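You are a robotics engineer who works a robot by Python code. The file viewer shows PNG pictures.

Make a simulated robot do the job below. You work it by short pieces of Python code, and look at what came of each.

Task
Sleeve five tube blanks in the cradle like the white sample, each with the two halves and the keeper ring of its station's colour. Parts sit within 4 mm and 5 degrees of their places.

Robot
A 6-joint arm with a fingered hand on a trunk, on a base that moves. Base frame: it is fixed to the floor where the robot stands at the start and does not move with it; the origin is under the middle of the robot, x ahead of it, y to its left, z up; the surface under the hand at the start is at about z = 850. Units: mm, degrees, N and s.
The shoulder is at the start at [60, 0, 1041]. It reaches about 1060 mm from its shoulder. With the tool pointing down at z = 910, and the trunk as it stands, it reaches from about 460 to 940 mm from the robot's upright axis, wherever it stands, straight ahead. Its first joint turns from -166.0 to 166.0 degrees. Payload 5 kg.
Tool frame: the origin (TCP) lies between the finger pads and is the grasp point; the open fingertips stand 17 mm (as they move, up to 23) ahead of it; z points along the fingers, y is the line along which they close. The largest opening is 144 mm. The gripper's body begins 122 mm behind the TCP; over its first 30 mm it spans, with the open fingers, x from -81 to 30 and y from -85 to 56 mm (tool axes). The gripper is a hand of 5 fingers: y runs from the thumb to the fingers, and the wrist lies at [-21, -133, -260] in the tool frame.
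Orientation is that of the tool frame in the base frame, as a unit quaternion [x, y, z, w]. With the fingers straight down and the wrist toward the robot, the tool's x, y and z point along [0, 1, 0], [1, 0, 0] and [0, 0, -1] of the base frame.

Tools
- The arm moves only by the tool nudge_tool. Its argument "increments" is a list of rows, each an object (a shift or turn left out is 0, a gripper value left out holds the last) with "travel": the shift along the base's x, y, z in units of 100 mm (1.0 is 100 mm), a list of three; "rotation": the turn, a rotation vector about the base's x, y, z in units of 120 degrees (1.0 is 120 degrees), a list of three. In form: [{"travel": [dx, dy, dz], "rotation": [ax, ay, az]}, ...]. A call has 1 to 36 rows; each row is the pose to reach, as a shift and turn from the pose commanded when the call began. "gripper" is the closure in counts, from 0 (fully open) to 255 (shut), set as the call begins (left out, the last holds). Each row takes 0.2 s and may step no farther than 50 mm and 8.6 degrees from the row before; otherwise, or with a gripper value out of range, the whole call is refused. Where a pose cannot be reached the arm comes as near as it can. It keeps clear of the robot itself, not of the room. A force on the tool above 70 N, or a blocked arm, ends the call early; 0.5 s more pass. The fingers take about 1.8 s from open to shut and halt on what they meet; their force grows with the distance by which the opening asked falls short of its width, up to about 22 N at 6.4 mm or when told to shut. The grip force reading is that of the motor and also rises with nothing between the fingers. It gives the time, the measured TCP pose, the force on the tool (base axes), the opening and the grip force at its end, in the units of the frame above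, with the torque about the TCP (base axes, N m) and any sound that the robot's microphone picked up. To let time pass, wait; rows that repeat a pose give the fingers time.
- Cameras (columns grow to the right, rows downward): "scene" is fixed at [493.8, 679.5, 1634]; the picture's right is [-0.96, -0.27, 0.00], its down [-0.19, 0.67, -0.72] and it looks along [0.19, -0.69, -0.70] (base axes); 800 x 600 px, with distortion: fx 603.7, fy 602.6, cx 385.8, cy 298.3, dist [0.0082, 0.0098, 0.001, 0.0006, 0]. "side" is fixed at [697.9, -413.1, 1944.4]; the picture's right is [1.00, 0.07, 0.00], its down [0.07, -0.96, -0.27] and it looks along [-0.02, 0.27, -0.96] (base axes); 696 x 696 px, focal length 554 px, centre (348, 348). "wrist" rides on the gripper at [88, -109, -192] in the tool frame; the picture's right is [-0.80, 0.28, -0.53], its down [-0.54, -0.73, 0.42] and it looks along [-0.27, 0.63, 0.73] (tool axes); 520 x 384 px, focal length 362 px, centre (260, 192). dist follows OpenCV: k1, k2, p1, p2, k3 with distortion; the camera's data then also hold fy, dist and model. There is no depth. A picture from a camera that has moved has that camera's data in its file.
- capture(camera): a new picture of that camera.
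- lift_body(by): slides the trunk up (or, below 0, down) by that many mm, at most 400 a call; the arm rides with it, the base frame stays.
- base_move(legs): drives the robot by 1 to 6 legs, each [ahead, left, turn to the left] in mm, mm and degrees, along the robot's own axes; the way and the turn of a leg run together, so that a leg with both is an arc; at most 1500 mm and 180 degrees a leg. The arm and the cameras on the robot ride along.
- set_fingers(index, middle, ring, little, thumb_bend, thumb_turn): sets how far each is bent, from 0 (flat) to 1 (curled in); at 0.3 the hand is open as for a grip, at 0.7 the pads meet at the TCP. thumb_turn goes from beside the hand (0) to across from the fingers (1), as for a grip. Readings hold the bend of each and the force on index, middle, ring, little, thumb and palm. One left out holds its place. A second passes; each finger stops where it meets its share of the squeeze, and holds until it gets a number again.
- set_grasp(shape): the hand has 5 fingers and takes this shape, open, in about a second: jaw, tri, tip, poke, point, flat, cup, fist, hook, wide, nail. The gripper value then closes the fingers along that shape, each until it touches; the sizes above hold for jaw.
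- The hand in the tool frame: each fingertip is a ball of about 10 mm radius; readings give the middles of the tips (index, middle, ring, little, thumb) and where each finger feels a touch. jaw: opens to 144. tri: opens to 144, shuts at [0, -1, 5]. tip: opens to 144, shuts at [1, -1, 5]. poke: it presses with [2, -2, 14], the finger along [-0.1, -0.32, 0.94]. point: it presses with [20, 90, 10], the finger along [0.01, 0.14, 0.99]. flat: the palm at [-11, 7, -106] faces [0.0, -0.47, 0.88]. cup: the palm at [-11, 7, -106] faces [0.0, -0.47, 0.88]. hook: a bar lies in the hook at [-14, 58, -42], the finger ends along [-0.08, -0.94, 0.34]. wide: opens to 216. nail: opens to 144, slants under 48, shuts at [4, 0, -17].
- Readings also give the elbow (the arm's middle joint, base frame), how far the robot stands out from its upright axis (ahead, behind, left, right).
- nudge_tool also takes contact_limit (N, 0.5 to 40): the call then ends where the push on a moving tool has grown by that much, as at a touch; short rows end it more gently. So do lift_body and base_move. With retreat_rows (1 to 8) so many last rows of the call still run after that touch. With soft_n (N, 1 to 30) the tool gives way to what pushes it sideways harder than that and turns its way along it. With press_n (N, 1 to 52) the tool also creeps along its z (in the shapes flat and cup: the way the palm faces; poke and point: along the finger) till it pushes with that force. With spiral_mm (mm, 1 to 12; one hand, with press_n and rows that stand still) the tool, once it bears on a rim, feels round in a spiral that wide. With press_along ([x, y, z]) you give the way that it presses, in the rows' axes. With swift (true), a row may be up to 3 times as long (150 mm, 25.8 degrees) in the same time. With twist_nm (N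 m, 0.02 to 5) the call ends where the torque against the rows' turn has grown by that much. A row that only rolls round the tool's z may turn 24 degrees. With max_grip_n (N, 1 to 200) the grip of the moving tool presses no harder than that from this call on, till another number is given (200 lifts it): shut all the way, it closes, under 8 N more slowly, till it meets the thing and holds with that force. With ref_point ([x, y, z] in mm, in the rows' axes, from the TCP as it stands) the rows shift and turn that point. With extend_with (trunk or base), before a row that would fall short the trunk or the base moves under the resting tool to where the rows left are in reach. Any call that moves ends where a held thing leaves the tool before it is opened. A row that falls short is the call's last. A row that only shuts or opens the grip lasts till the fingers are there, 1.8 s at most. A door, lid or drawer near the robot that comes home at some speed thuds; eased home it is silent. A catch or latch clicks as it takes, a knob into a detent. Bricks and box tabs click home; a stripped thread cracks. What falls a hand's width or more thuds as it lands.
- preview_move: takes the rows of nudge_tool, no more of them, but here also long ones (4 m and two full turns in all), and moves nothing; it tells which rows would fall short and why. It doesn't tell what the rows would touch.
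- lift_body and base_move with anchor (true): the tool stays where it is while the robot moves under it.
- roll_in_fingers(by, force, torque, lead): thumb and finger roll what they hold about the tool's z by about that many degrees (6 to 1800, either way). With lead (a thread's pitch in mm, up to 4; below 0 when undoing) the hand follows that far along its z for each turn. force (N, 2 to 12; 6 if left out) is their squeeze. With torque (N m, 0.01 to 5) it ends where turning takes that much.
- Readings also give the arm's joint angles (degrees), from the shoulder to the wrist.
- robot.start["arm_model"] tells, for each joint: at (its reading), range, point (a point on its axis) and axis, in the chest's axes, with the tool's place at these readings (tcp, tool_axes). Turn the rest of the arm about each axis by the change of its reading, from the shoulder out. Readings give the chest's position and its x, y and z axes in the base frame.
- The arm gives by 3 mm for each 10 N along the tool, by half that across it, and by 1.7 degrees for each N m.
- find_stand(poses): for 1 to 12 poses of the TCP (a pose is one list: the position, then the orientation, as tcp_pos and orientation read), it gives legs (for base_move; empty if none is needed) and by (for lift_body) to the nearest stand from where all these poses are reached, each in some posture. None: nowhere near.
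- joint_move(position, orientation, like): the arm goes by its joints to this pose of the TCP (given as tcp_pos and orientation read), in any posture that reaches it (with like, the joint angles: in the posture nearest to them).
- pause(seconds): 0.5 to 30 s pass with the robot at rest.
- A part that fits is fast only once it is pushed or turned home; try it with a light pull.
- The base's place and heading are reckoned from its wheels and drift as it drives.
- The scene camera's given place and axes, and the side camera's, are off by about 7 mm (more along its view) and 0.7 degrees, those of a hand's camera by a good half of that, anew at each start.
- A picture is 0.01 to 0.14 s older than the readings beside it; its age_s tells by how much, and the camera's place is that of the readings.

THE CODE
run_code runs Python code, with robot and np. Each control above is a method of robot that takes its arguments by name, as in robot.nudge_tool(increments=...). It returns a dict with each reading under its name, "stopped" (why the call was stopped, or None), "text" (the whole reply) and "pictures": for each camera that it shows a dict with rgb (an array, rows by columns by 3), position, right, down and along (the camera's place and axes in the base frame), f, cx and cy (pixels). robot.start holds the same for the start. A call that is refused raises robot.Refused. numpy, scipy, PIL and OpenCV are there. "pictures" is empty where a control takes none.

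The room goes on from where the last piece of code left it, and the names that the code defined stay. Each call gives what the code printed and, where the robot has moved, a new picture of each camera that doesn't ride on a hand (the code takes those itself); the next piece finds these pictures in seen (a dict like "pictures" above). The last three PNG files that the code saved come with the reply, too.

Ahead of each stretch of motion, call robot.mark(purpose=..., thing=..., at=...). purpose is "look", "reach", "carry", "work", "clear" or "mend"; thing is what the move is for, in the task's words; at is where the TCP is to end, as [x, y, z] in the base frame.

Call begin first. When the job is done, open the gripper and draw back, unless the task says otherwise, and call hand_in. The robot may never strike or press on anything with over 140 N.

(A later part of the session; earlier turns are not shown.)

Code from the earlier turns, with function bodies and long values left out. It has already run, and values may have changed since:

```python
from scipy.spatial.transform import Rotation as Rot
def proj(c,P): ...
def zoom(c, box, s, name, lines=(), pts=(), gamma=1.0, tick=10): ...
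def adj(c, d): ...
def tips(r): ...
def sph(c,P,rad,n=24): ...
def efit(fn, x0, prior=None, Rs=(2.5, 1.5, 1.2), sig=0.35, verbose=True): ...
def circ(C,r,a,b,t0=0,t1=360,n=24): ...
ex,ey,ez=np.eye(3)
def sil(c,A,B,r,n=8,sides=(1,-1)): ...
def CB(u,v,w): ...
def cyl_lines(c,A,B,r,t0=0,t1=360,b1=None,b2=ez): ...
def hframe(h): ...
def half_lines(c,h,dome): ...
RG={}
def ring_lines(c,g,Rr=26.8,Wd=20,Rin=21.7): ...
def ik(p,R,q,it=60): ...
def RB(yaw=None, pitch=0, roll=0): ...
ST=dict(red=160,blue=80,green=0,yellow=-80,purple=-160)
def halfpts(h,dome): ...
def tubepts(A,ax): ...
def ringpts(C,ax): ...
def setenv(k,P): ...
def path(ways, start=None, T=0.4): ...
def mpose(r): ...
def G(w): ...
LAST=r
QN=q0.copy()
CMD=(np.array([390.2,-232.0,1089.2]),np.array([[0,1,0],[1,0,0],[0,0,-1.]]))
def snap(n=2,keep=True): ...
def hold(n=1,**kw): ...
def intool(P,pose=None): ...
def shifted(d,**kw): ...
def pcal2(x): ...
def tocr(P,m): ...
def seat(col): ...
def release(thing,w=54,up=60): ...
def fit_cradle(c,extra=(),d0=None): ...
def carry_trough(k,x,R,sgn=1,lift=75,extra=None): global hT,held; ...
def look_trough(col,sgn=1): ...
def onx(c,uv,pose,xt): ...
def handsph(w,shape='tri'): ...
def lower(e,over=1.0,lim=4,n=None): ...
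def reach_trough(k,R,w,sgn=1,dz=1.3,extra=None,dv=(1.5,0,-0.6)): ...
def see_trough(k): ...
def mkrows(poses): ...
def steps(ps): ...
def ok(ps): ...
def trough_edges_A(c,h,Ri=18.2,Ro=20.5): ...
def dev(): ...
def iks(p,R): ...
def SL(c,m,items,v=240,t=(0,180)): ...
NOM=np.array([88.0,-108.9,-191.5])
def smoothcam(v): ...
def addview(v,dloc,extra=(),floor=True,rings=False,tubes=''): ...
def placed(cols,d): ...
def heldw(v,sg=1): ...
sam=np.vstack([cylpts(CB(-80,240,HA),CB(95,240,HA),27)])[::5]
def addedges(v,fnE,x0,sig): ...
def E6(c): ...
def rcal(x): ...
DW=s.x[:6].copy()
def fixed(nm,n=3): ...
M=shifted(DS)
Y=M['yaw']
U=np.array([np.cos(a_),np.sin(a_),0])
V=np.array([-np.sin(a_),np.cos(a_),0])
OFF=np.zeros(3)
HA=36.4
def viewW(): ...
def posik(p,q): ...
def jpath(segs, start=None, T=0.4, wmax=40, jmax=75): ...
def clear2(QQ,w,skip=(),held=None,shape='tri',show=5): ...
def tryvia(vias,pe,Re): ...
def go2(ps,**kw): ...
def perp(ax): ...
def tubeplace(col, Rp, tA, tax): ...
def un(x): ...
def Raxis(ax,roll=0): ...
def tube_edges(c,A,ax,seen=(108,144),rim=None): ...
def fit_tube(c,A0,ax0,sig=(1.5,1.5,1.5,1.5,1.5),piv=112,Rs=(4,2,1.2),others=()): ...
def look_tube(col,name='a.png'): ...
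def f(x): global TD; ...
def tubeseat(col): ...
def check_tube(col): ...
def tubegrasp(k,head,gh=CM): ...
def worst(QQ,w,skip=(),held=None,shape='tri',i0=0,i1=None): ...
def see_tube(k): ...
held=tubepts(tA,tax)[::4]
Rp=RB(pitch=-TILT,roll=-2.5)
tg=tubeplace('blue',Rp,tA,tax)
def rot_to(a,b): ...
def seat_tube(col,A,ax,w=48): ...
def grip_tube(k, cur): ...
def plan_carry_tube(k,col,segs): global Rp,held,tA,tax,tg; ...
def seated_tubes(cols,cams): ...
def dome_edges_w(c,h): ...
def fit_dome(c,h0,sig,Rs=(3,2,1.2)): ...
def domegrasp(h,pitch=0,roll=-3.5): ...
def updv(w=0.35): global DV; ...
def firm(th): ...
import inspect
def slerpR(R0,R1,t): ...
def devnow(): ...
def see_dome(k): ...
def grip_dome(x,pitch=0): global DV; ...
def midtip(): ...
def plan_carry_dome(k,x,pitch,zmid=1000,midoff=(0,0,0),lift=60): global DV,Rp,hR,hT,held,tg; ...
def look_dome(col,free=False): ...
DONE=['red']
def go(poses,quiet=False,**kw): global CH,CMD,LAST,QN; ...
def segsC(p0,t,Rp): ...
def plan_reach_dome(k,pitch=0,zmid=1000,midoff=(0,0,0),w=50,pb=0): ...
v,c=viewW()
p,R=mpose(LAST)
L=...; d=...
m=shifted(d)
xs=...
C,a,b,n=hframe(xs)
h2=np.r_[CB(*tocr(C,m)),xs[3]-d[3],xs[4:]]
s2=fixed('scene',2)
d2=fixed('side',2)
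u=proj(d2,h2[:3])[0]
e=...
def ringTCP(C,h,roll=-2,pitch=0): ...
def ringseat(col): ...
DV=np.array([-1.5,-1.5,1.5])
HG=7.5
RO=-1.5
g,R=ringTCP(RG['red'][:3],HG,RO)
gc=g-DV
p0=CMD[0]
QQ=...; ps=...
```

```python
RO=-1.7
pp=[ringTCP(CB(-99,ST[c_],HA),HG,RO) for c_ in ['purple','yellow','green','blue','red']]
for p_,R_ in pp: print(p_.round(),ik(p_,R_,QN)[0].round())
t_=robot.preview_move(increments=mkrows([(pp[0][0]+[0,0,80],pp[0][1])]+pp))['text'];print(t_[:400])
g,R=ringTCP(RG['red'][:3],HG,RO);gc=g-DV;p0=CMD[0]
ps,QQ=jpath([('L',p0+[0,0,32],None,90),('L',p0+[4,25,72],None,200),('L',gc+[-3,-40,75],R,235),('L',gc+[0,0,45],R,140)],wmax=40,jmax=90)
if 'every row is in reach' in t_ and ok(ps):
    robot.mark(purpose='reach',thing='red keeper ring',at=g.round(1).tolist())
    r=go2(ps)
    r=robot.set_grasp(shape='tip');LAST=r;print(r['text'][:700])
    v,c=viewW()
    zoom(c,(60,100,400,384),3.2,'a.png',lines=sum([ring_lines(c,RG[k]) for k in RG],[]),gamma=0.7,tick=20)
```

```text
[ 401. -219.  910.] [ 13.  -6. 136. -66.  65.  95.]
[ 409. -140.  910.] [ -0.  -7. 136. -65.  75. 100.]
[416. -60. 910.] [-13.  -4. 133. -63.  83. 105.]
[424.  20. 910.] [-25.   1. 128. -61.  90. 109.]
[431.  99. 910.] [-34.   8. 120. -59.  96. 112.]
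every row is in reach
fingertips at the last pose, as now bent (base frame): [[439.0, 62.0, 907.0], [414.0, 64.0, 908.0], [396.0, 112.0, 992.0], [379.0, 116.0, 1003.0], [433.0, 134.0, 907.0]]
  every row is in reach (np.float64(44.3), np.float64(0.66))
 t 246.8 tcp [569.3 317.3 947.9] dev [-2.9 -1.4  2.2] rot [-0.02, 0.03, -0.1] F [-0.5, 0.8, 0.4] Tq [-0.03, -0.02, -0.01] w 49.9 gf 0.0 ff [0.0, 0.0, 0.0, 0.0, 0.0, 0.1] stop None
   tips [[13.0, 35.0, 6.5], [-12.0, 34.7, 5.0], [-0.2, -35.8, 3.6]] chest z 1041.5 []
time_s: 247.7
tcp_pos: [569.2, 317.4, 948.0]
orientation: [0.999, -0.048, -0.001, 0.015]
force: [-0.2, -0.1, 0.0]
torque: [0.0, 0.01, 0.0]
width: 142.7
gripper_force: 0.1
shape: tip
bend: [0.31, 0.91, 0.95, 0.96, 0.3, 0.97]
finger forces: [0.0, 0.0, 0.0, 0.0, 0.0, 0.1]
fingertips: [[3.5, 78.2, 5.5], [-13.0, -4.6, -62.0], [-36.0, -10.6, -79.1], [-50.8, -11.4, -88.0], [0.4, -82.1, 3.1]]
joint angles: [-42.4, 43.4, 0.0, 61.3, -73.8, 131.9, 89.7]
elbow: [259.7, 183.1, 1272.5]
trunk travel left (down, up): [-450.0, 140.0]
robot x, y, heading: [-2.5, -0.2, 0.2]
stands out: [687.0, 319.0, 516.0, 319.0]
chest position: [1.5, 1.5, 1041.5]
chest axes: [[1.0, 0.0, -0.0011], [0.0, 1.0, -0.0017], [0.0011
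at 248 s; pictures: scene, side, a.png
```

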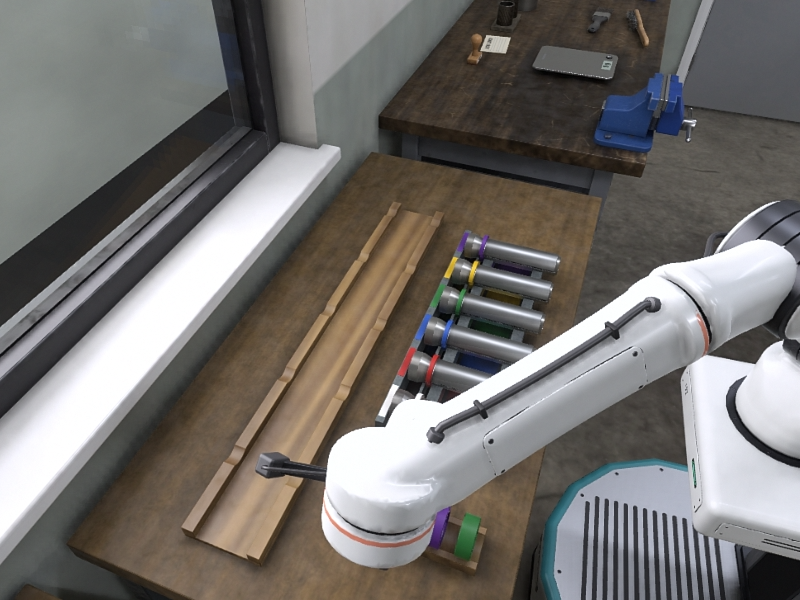

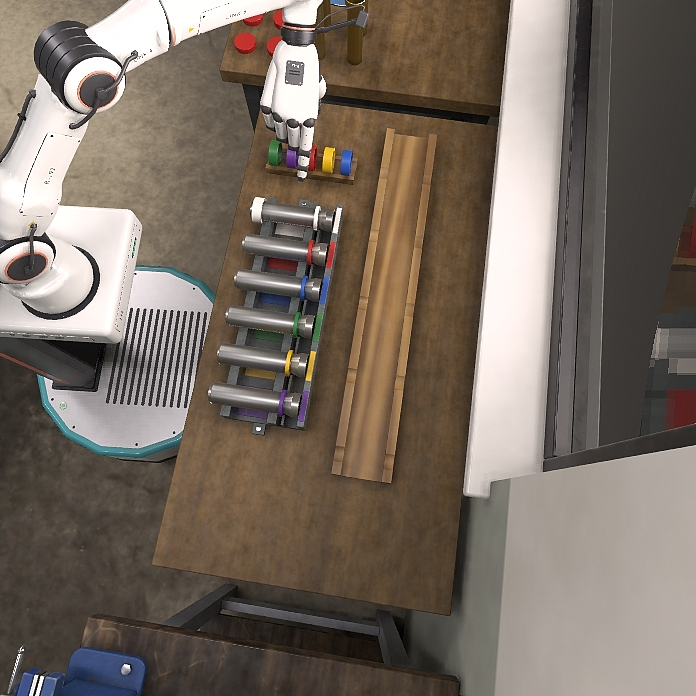

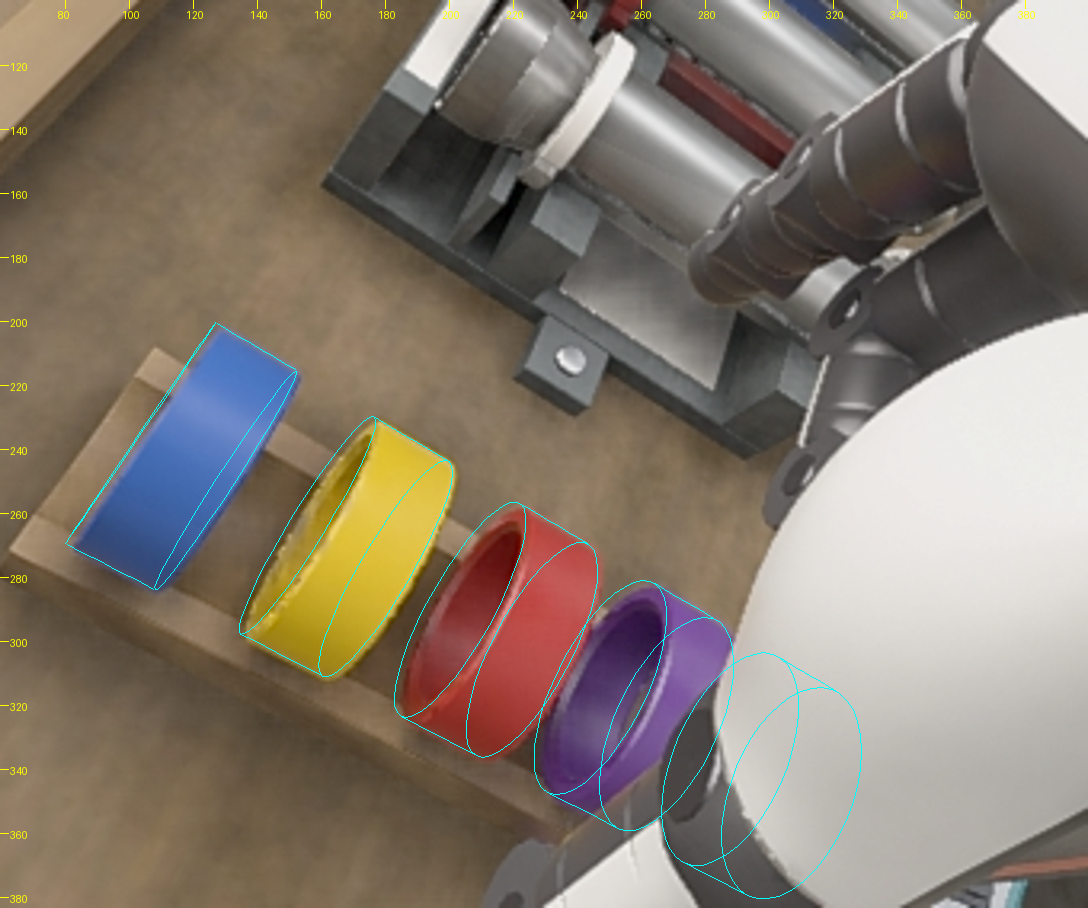

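```python
def rframe(g):
    # g: x,y,z,yaw,pitch
    y_,p_=np.radians(g[3]),np.radians(g[4] if len(g)>4 else 0);ax=np.array([np.cos(y_)*np.cos(p_),np.sin(y_)*np.cos(p_),np.sin(p_)]);b=np.cross(ez,ax);b/=np.linalg.norm(b);return np.array(g[:3]),ax,b,np.cross(ax,b)
def redges(c,g,Rr=26.7,Wd=20,parts='sfb',mode='any'):
    C,ax,b,n=rframe(g);v_=c['position']-C;ang=np.degrees(np.arctan2(v_@n,v_@b));sg=np.sign(v_@ax);out=[]
    if 's' in parts: out+=[(c,e,mode) for e in sil(c,C-ax*(Wd/2-2.5),C+ax*(Wd/2-2.5),Rr,8)]
    if 'f' in parts: out.append((c,circ(C+sg*ax*Wd/2,Rr,b,n,ang+100,ang+260,20),mode))
    if 'b' in parts: out.append((c,circ(C-sg*ax*Wd/2,Rr,b,n,ang-72,ang+72,20),mode))
    return out
def f(x):
    o=[]
    for i,k in enumerate(['blue','yellow','red']):
        g_=np.r_[RG[k][:3]+x[0]*U+x[1]*V+[0,0,x[2]]+x[6+i]*U+(RG[k][:3]-RG['red'][:3])@U*np.radians(x[5])*V,Y+x[5],0];o+=redges(c,g_,x[3],x[4])
    g_=np.r_[RG['purple'][:3]+x[0]*U+x[1]*V+[0,0,x[2]]+x[9]*U-40*np.radians(x[5])*V,Y+x[5],0];E=redges(c,g_,x[3],x[4]);o+=[max(E[:2],key=lambda e:e[1][0,2])]
    return o
x0=np.r_[-1,0,0,26.7,20,0,0,0,0,0]
xx,s=efit(f,x0,lambda x:(x-x0)/[3,3,2,.5,1,1,.15,.15,.15,.15],Rs=(2.5,1.5,1.2));print(xx.round(2))
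print(np.sqrt(np.diag(np.linalg.inv(s.jac.T@s.jac))).round(2))
zoom(c,(70,190,300,365),5,'a.png',lines=[proj(c,e[1]) for e in f(xx)],gamma=0.7,tick=20)
Cr=RG['red'][:3]+(xx[0]+xx[8])*U+xx[1]*V+[0,0,xx[2]]
zoom(c,(175,250,295,360),9,'b.png',gamma=0.6,tick=10)
Cp=Cr-39.85*U
zoom(c,(175,250,295,360),9,'c.png',lines=[proj(c,circ(C_+U*10,r_,V,ez,n=40)) for C_ in(Cr,Cp) for r_ in (26.7,24)]+[proj(c,circ(C_+U*7.5,21.5,V,ez,n=40)) for C_ in(Cr,Cp)],gamma=0.6,tick=10)
```

```text
n 185 med px 0.22
[-0.9  1.5  2.2 26.8 19.   0.  -0.   0.1 -0.1  0. ]
[0.2 0.3 0.8 0.1 0.1 0.1 0.1 0.1 0.2 0.1]
at 248 s; pictures: a.png, b.png, c.png
```

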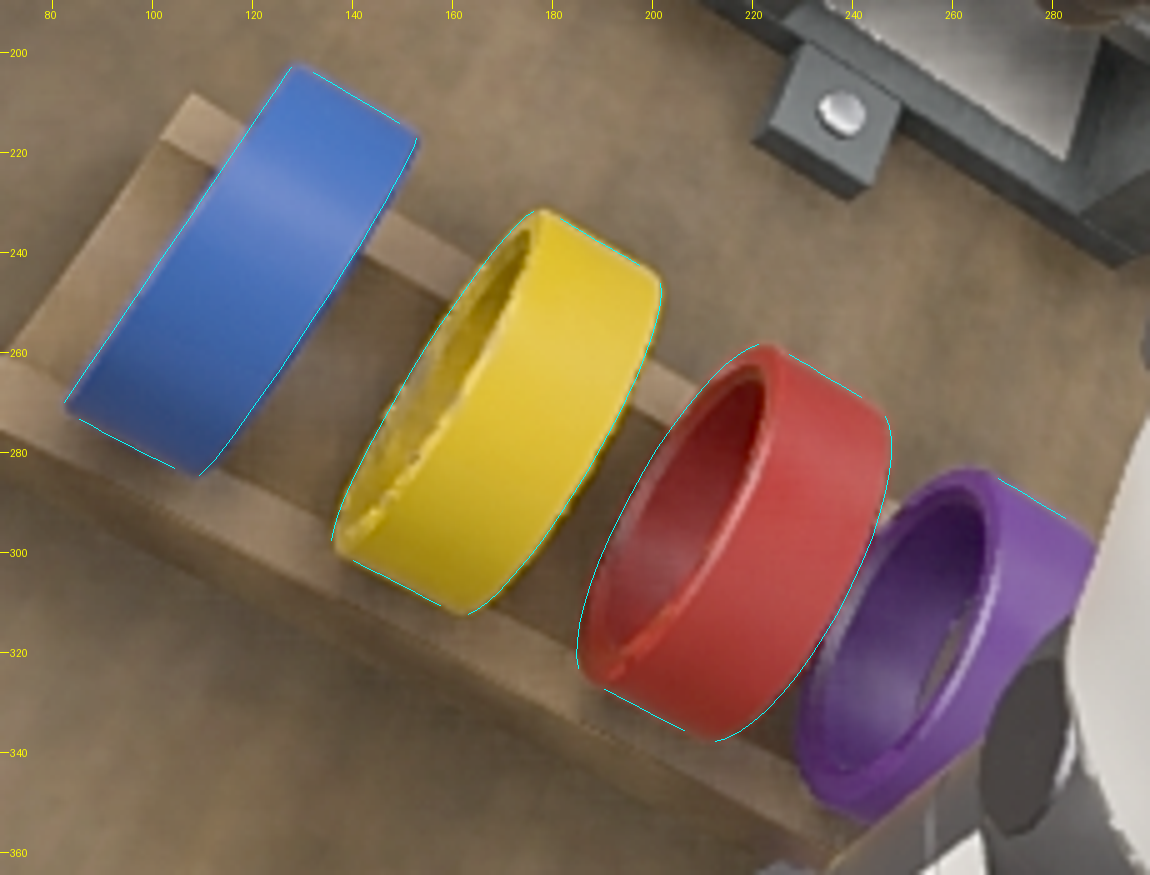

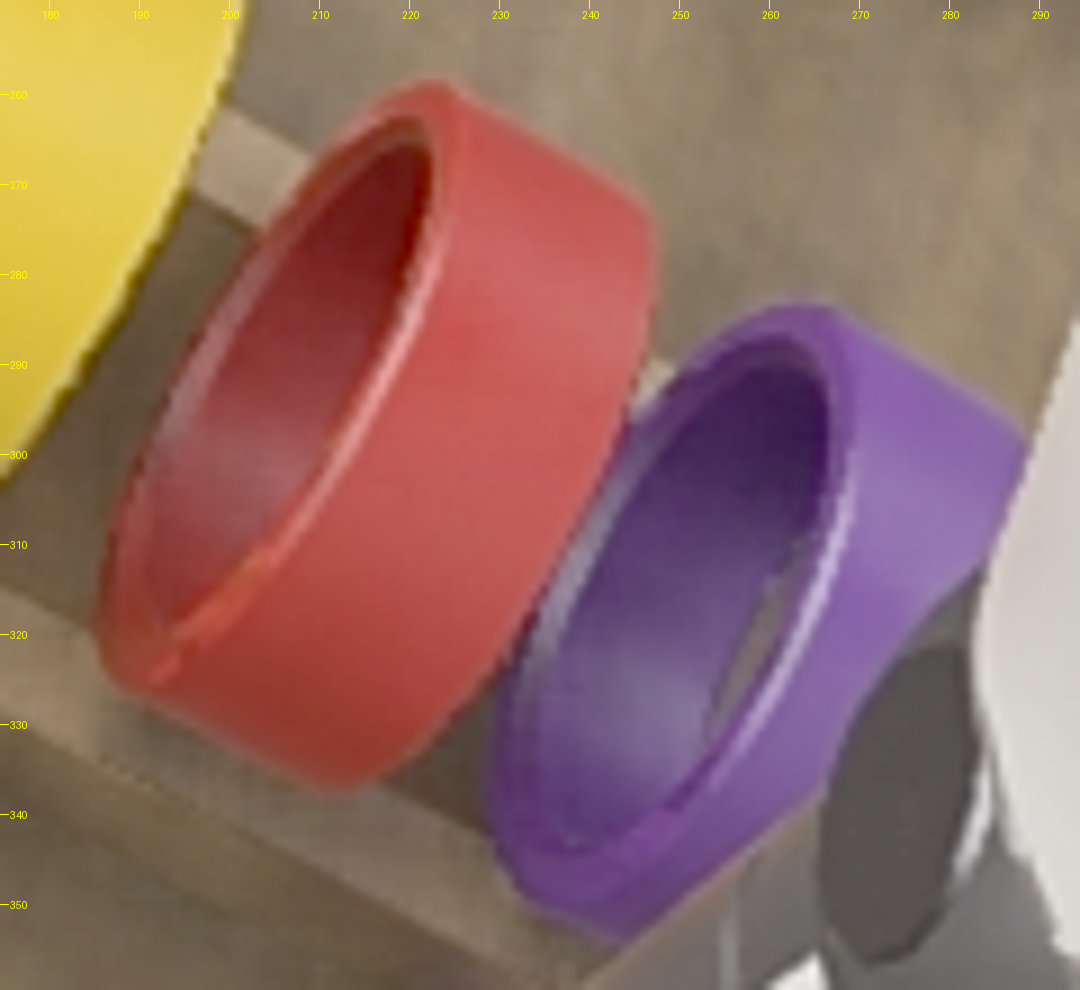

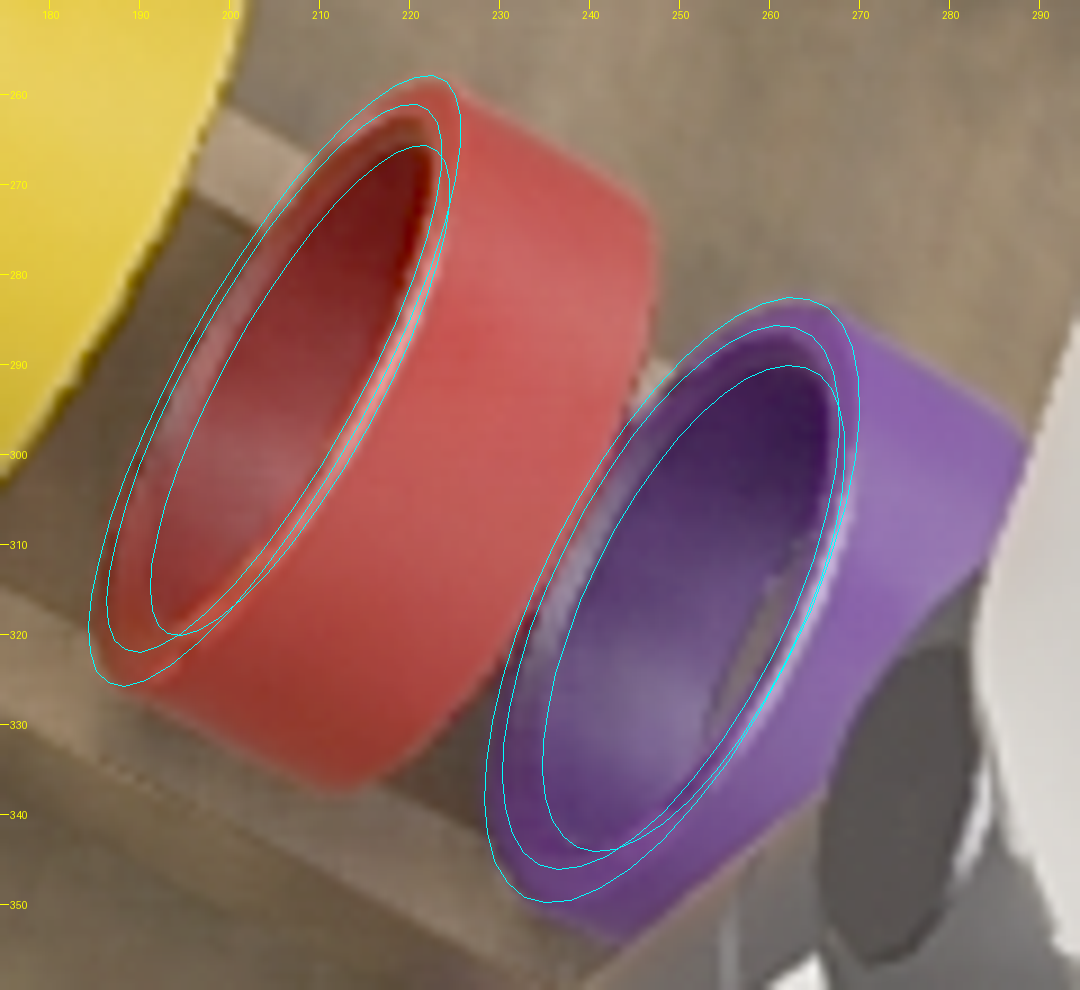

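```python
RGO=-1.3*U+0.8*V+np.array([0,0,0.7])
for k in RG: RG[k][:3]+=RGO
def ringTCP(C,h,roll=-2,pitch=0):
    R=RB(pitch=pitch,roll=roll);return np.array(C)-R@[1.0,-1.2,4.7+h],R
def fit_ring(c,g0,sig,parts='sfb',Rs=(3,2,1.2),Wd=19.0,Rr=26.8,mask=None):
    g0=np.array(g0,float);T=np.stack([U,V,ez],1)
    mk=lambda x:np.r_[g0[:3]+T@x[:3],g0[3:5]+x[3:5]]
    E0=redges(c,g0,Rr,Wd,parts);keep=[np.ones(len(e[1]),bool) if mask is None else mask(proj(c,e[1])) for e in E0]
    def f(x): return [(e[0],e[1][k],e[2]) for e,k in zip(redges(c,mk(x),Rr,Wd,parts),keep) if k.sum()>=3]
    x,s=efit(f,np.zeros(5),lambda x:x/np.array(sig),Rs=Rs,verbose=False);fit_ring.L=[proj(c,e[1]) for e in f(x)];return mk(x)
DV=devnow();print(DV)
g,R=ringTCP(RG['red'][:3],HG,RO)
r=go(path([(g-DV+[0,0,0.3],R,75)],T=0.3),gripper=G(62));print(devnow())
v,c=viewW()
zoom(c,(140,180,340,360),5.5,'a.png',lines=[proj(c,e[1]) for e in redges(c,np.r_[RG['red'],0],26.8,19)]+[sph(c,p,10) for p in tips(LAST)[[0,4]]],gamma=0.7,tick=20)
print(intool(RG['red'][:3]))
```

```text
[-2.9 -1.6  3.1]
 t 249.5 tcp [570.3 316.4 902.6] dev [-1.7 -3.2  2.5] rot [-0.13, 0.04, -0.1] F [-0.4, 0.2, 0.7] Tq [0.01, 0.0, 0.0] w 68.3 gf 0.1 ff [0.0, 0.1, 0.1, 0.1, 0.0, 0.1] stop None
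   tips [[0.4, 42.1, 6.0], [-12.0, -5.3, -67.2], [0.0, -47.3, 3.7]] chest z 1041.5 []
[-1.5 -2.7  3.3]
[-0.4 -2.7 11.9]
at 250 s; pictures: scene, side, a.png
```

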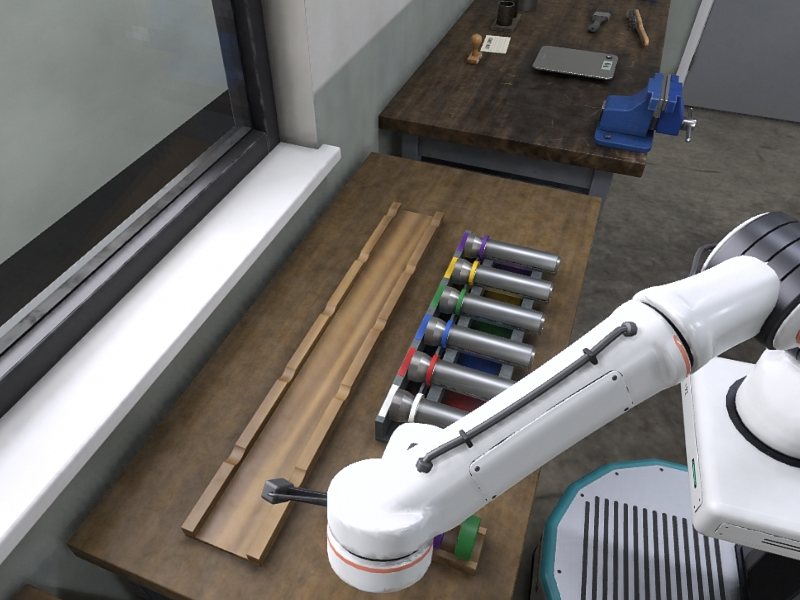

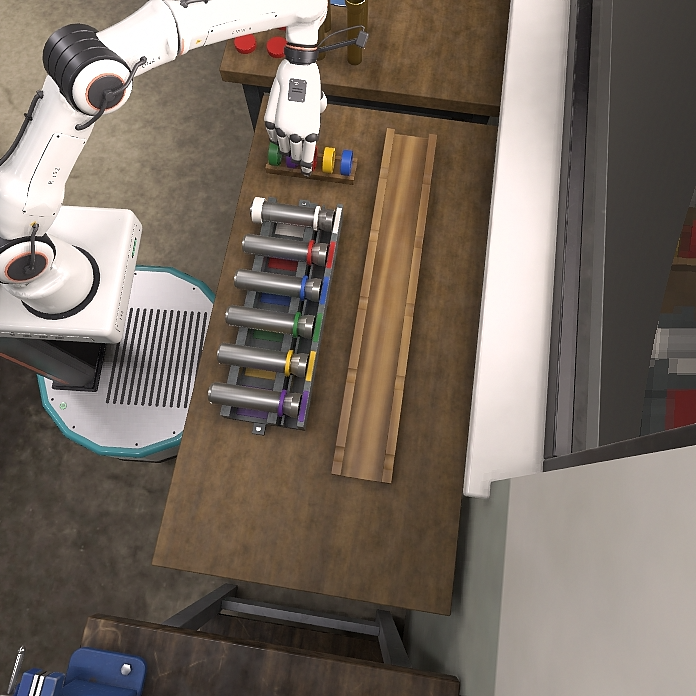

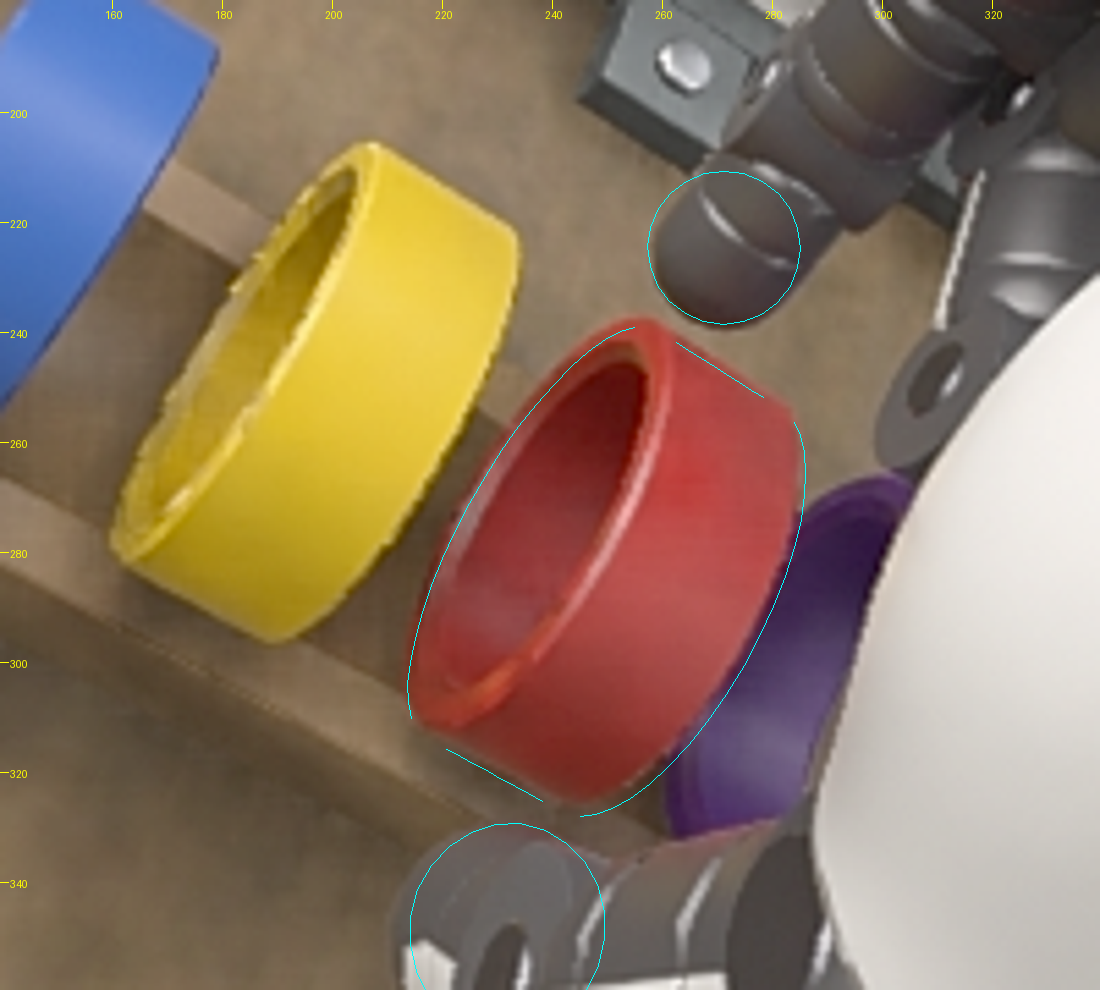

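```python
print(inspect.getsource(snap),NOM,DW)
v=snap();p,R=v['tcp']
CAX=np.array([R.T@np.array(v[k]) for k in('right','down','along')]);print(CAX.round(4))
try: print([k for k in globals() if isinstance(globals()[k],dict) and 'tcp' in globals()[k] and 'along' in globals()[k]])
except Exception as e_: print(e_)
```

```text
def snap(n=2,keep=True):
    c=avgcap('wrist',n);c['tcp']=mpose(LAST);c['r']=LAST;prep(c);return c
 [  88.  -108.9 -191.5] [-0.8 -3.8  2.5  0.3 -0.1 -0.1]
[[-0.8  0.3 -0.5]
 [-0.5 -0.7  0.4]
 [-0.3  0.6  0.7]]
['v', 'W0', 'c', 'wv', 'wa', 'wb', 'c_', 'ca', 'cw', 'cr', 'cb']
at 250 s; pictures: none, as the robot has not moved
```

```python
for k in ['v','W0','wv','wa','wb','c_','ca','cw','cr','cb','c']:
    w_=globals()[k];p_,R_=w_['tcp'];A_=np.array([R_.T@np.array(w_[j]) for j in('right','down','along')])
    print(k,np.degrees(Rot.from_matrix(A_@CAX.T).as_rotvec()).round(2).tolist(),(R_.T@(w_['position']-p_)).round(1).tolist())
def viewT(pose=None,n=3):
    v=snap(n);p,R=(CMD[0]+DV,CMD[1]) if pose is None else pose;c=dict(v);c['position']=p+R@NOM
    c['right'],c['down'],c['along']=CAX@R.T;return adj(c,DW),(p,R)
DV=np.array([-1.9,-2.0,3.0])
c,PO=viewT()
def fit_row(c,cols,sig=(3,3,2)):
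    ref=np.mean([RG[k][:3] for k in cols],0)
    def f(x):
        o=[]
        for i,k in enumerate(cols):
            g_=np.r_[RG[k][:3]+x[0]*U+x[1]*V+[0,0,x[2]]+x[6+i]*U+(RG[k][:3]-ref)@U*np.radians(x[5])*V,Y+x[5],0];o+=redges(c,g_,x[3],x[4])
        return o
    x0=np.r_[0,0,0,26.8,19,0,np.zeros(len(cols))]
    xx,s=efit(f,x0,lambda x:(x-x0)/np.r_[sig,.5,1,1,[.1]*len(cols)],Rs=(3,2,1.2));fit_row.L=[proj(c,e[1]) for e in f(xx)];return xx
xx=fit_row(c,['blue','yellow','red']);print(xx.round(2).tolist())
Cr=RG['red'][:3]+(xx[0]+xx[8])*U+xx[1]*V+[0,0,xx[2]];print('in tool',intool(Cr,PO).round(2).tolist())
g_=fit_ring(c,np.r_[RG['red'][:3],Y,0],[3,3,3,1,1]);print('red alone',intool(g_[:3],PO).round(2).tolist(),g_[3:]-[Y,0])
g_=fit_ring(c,np.r_[RG['red'][:3],Y,0],[3,3,.02,1,1]);print('z fixed',intool(g_[:3],PO).round(2).tolist(),g_[3:]-[Y,0])
zoom(c,(80,140,320,345),4.6,'a.png',lines=fit_row.L,gamma=0.7,tick=20)
```

```text
v [0.0, 0.0, -0.0] [88.3, -110.1, -192.6]
W0 [-0.12, -0.11, -0.09] [87.4, -107.7, -191.2]
wv [-0.17, -0.08, -0.08] [88.2, -109.1, -192.5]
wa [0.05, -0.06, -0.02] [89.2, -106.0, -191.4]
wb [0.27, -0.12, -0.2] [91.4, -104.3, -192.4]
c_ [0.12, -0.11, -0.06] [90.1, -104.9, -190.8]
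ca [0.07, 0.02, -0.16] [88.2, -106.8, -189.5]
cw [0.07, -0.14, 0.11] [89.3, -106.2, -190.1]
cr [0.23, 0.15, 0.01] [88.7, -105.0, -189.2]
cb [0.07, -0.14, 0.11] [89.3, -106.2, -190.1]
c [0.32, -0.05, -0.06] [90.2, -105.4, -191.4]
n 177 med px 0.23
[0.92, 0.3, 1.17, 26.72, 18.94, 0.22, -0.02, 0.06, -0.04]
in tool [0.88, -1.76, 11.26]
red alone [-0.24, -0.46, 13.46] [ 0.5 -0.8]
z fixed [0.24, -1.08, 12.45] [ 0.3 -0.9]
at 250 s; pictures: a.png
```

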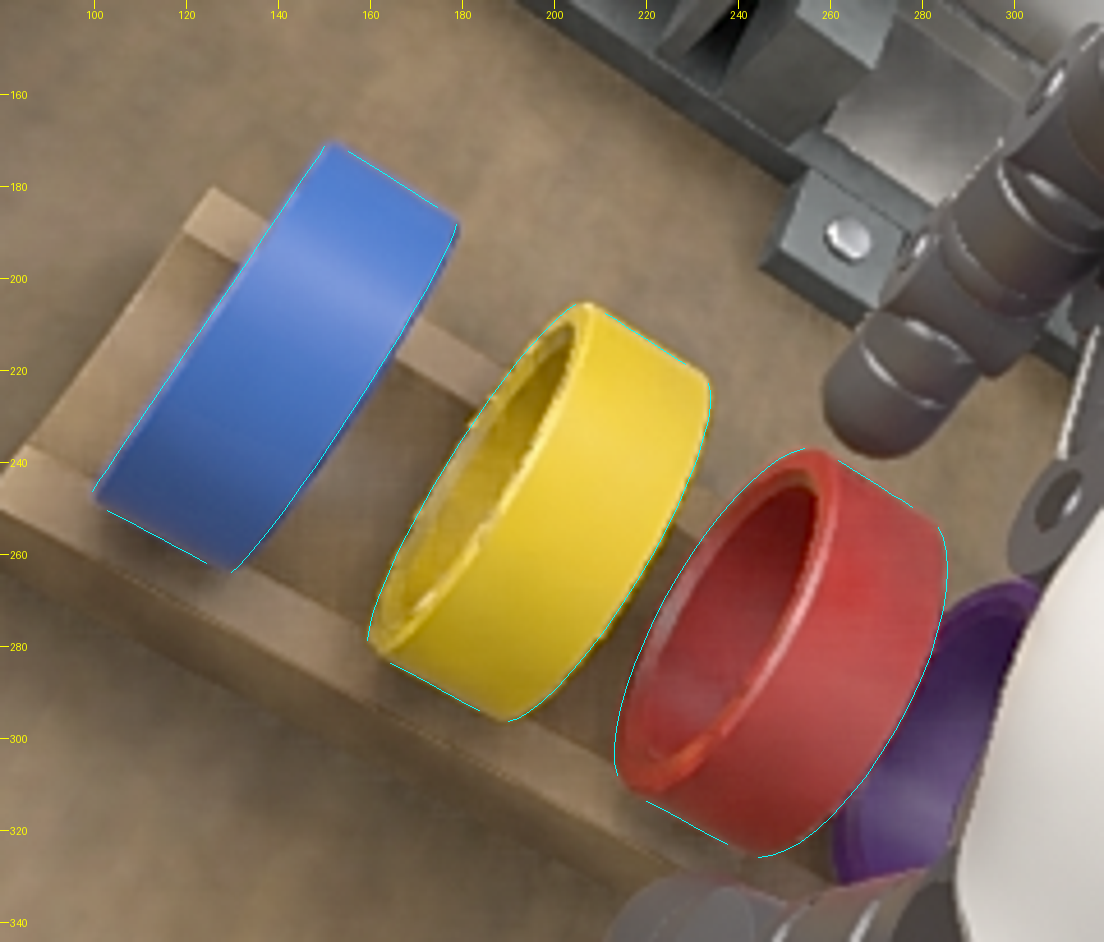

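```python
r=hold(gripper=255,max_grip_n=10);print(firm(7))
c,PO=viewT()
xx=fit_row(c,['blue','yellow']);print(xx.round(2).tolist())
g_=fit_ring(c,np.r_[RG['red'][:3],Y,0],[3,3,.02,2,2],parts='fb');print('z fixed',intool(g_[:3],PO).round(2).tolist(),g_[3:]-[Y,0])
zoom(c,(140,180,340,360),5.5,'a.png',lines=fit_ring.L+[sph(c,PO[0]+PO[1]@np.array(LAST['fingertips'][i]),10) for i in(0,4)],gamma=0.7,tick=20)
```

```text
t 251.1 tcp [570.2 316.3 903.1] dev [-1.8 -3.3  3. ] rot [-0.02, 0.03, -0.1] F [-0.2, -0.6, 0.6] Tq [-0.03, 0.0, -0.04] w 45.4 gf 10.2 ff [9.4, 0.0, 0.1, 0.0, 8.5, 0.1] stop None
   tips [[1.2, 32.1, 6.1], [-11.9, -6.7, -75.0], [0.0, -35.7, 3.9]] chest z 1041.5 ['touch: [[0.8, 25.3, 8.2], -, -, -, [0.3, -27.4, 6.8]]']
True
n 119 med px 0.14
[1.01, 0.2, 0.3, 26.87, 19.09, 0.33, 0.0, -0.0]
z fixed [0.56, -1.72, 12.43] [ 0.9 -1.1]
at 251 s; pictures: scene, side, a.png
```

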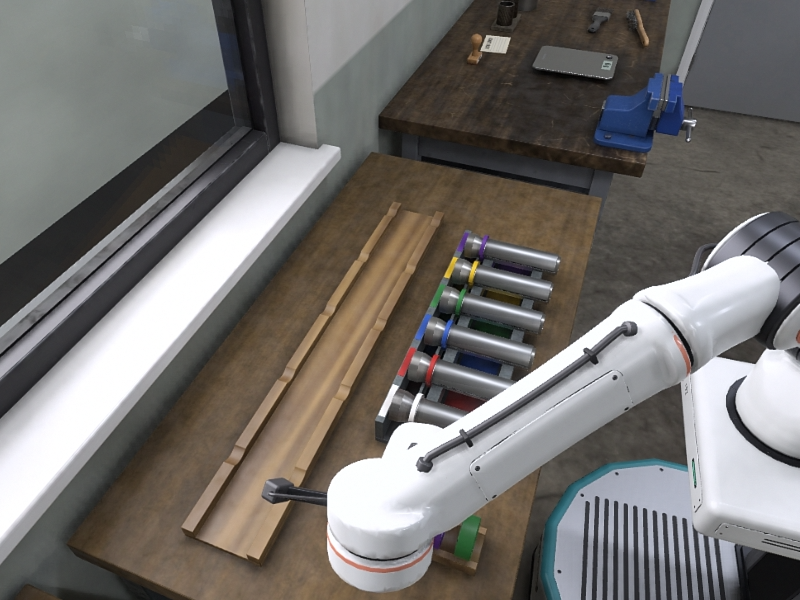

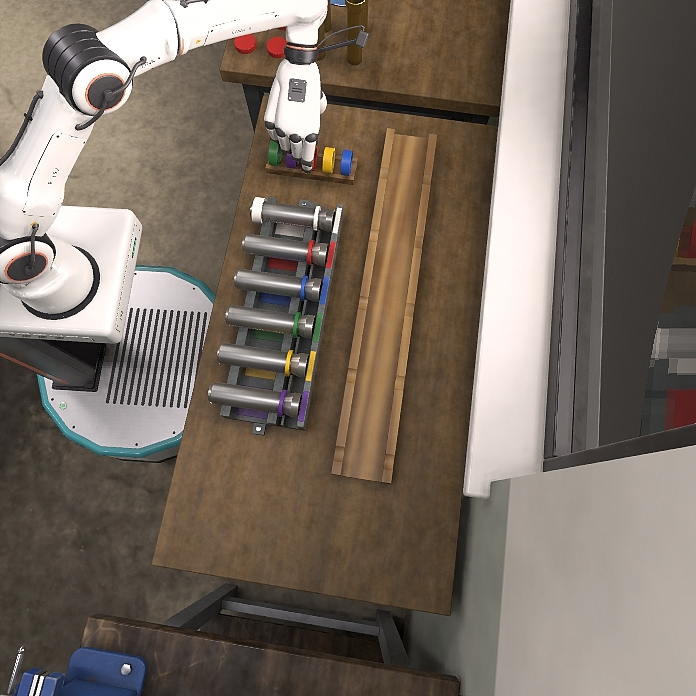

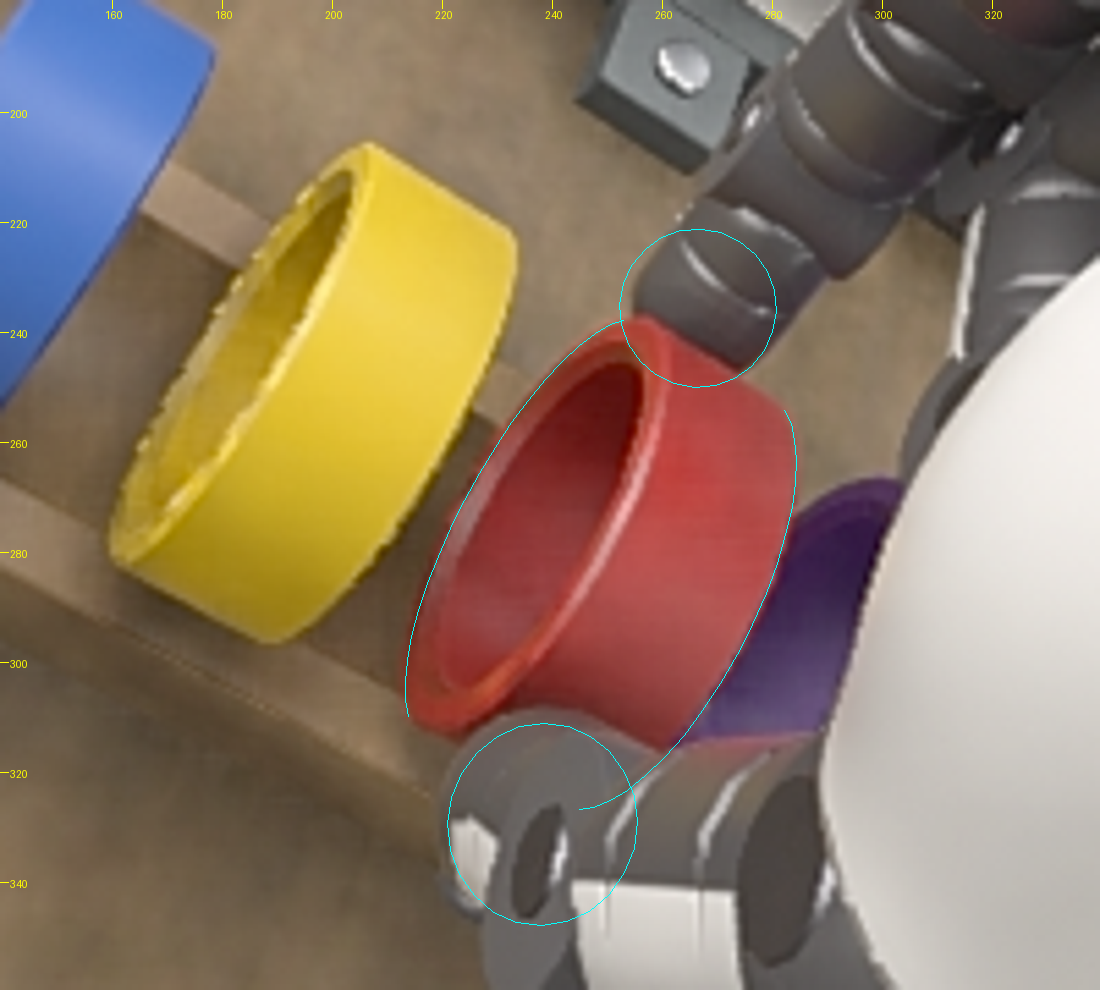

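```python
REF=c;REFPO=PO
rT=np.array([0.7,-1.8,12.2]);DVS=np.array([-2.0,-2.0,1.8])
def plan_carry_ring(col,rT,zc=985):
    global held,tg,Rp,rax
    p0,R0=CMD;rax=R0.T@U;held=ringpts(rT,rax)[::2];setenv('R'+col,None)
    Rp=RB(roll=RO);tg=CB(-95.5,ST[col],HA+0.5)-Rp@rT;t=tg-DVS
    a=p0+[0,0,24];b=p0-12*V;b[2]=p0[2]+62
    e=t-5*U+14*V;e[2]=zc-6;d=(e-b);d[2]=0;d/=np.linalg.norm(d);m1=b+d*45;m1[2]=zc
    ps,QQ=jpath([('L',a,None,80),('L',b,None,170),('L',m1,None,230),('L',e,Rp,235),('L',t-5*U+[0,0,45],Rp,170),('L',t-3*U+[0,0,12],Rp,100),('L',t,Rp,50)],wmax=38,jmax=90)
    clear2(QQ,48,held=held,shape='tip',show=7);w_=worst(QQ,48,held=held,shape='tip',i0=3,i1=-5);print(' worst',w_)
    return ps,w_
ps,w_=plan_carry_ring('red',rT)
if w_>8 and ok(ps):
    robot.mark(purpose='carry',thing='red keeper ring',at=(ringseat('red')-Rp@rT).round(1).tolist())
    r=go2(ps);DV=devnow();print(DV)
    c,PO=viewT()
    g0=np.r_[PO[0]+PO[1]@rT,Y,0]
    zoom(c,(100,150,340,360),4.6,'a.png',lines=[proj(c,e[1]) for e in redges(c,g0,26.8,19)]+cyl_lines(c,CB(-76.5,160,HA),CB(56,160,HA),20.6),gamma=0.7,tick=20)
```

```text
rows 14 q min [-42.   5.  62. -73.  96.  90.] max [-33.  46. 119. -59. 130. 112.] | near: [('held-rack', (2.3, 0.0)), ('held-tube_red', (5.3, 11.0)), ('held-Dred', (8.0, 13.0)), ('held-Tred', (8.2, 13.0)), ('tube_red', (10.4, 13.0, [1.0, 33.0, 6.0])), ('Dred', (11.1, 13.0, [1.0, 33.0, 6.0])), ('Tred', (11.7, 13.0, [1.0, 33.0, 6.0]))]
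 worst 19.0
  every row is in reach (np.float64(45.6), np.float64(0.06))
 t 254.4 tcp [434.2  99.1 910.8] dev [-2.5 -1.1  1.9] rot [-0.02, 0.03, -0.1] F [0.2, 0.3, -0.1] Tq [0.03, -0.02, -0.01] w 45.2 gf 10.1 ff [8.5, 0.1, 0.1, 0.1, 8.5, 0.0] stop None
   tips [[-0.5, 31.9, 4.8], [-11.8, -3.9, -83.5], [0.0, -35.7, 3.9]] chest z 1040.9 ['touch: [[0.8, 24.9, 8.2], -, -, -, [-0.3, -26.9, 6.8]]']
[-2.9 -1.   2.3]
at 254 s; pictures: scene, side, a.png
```

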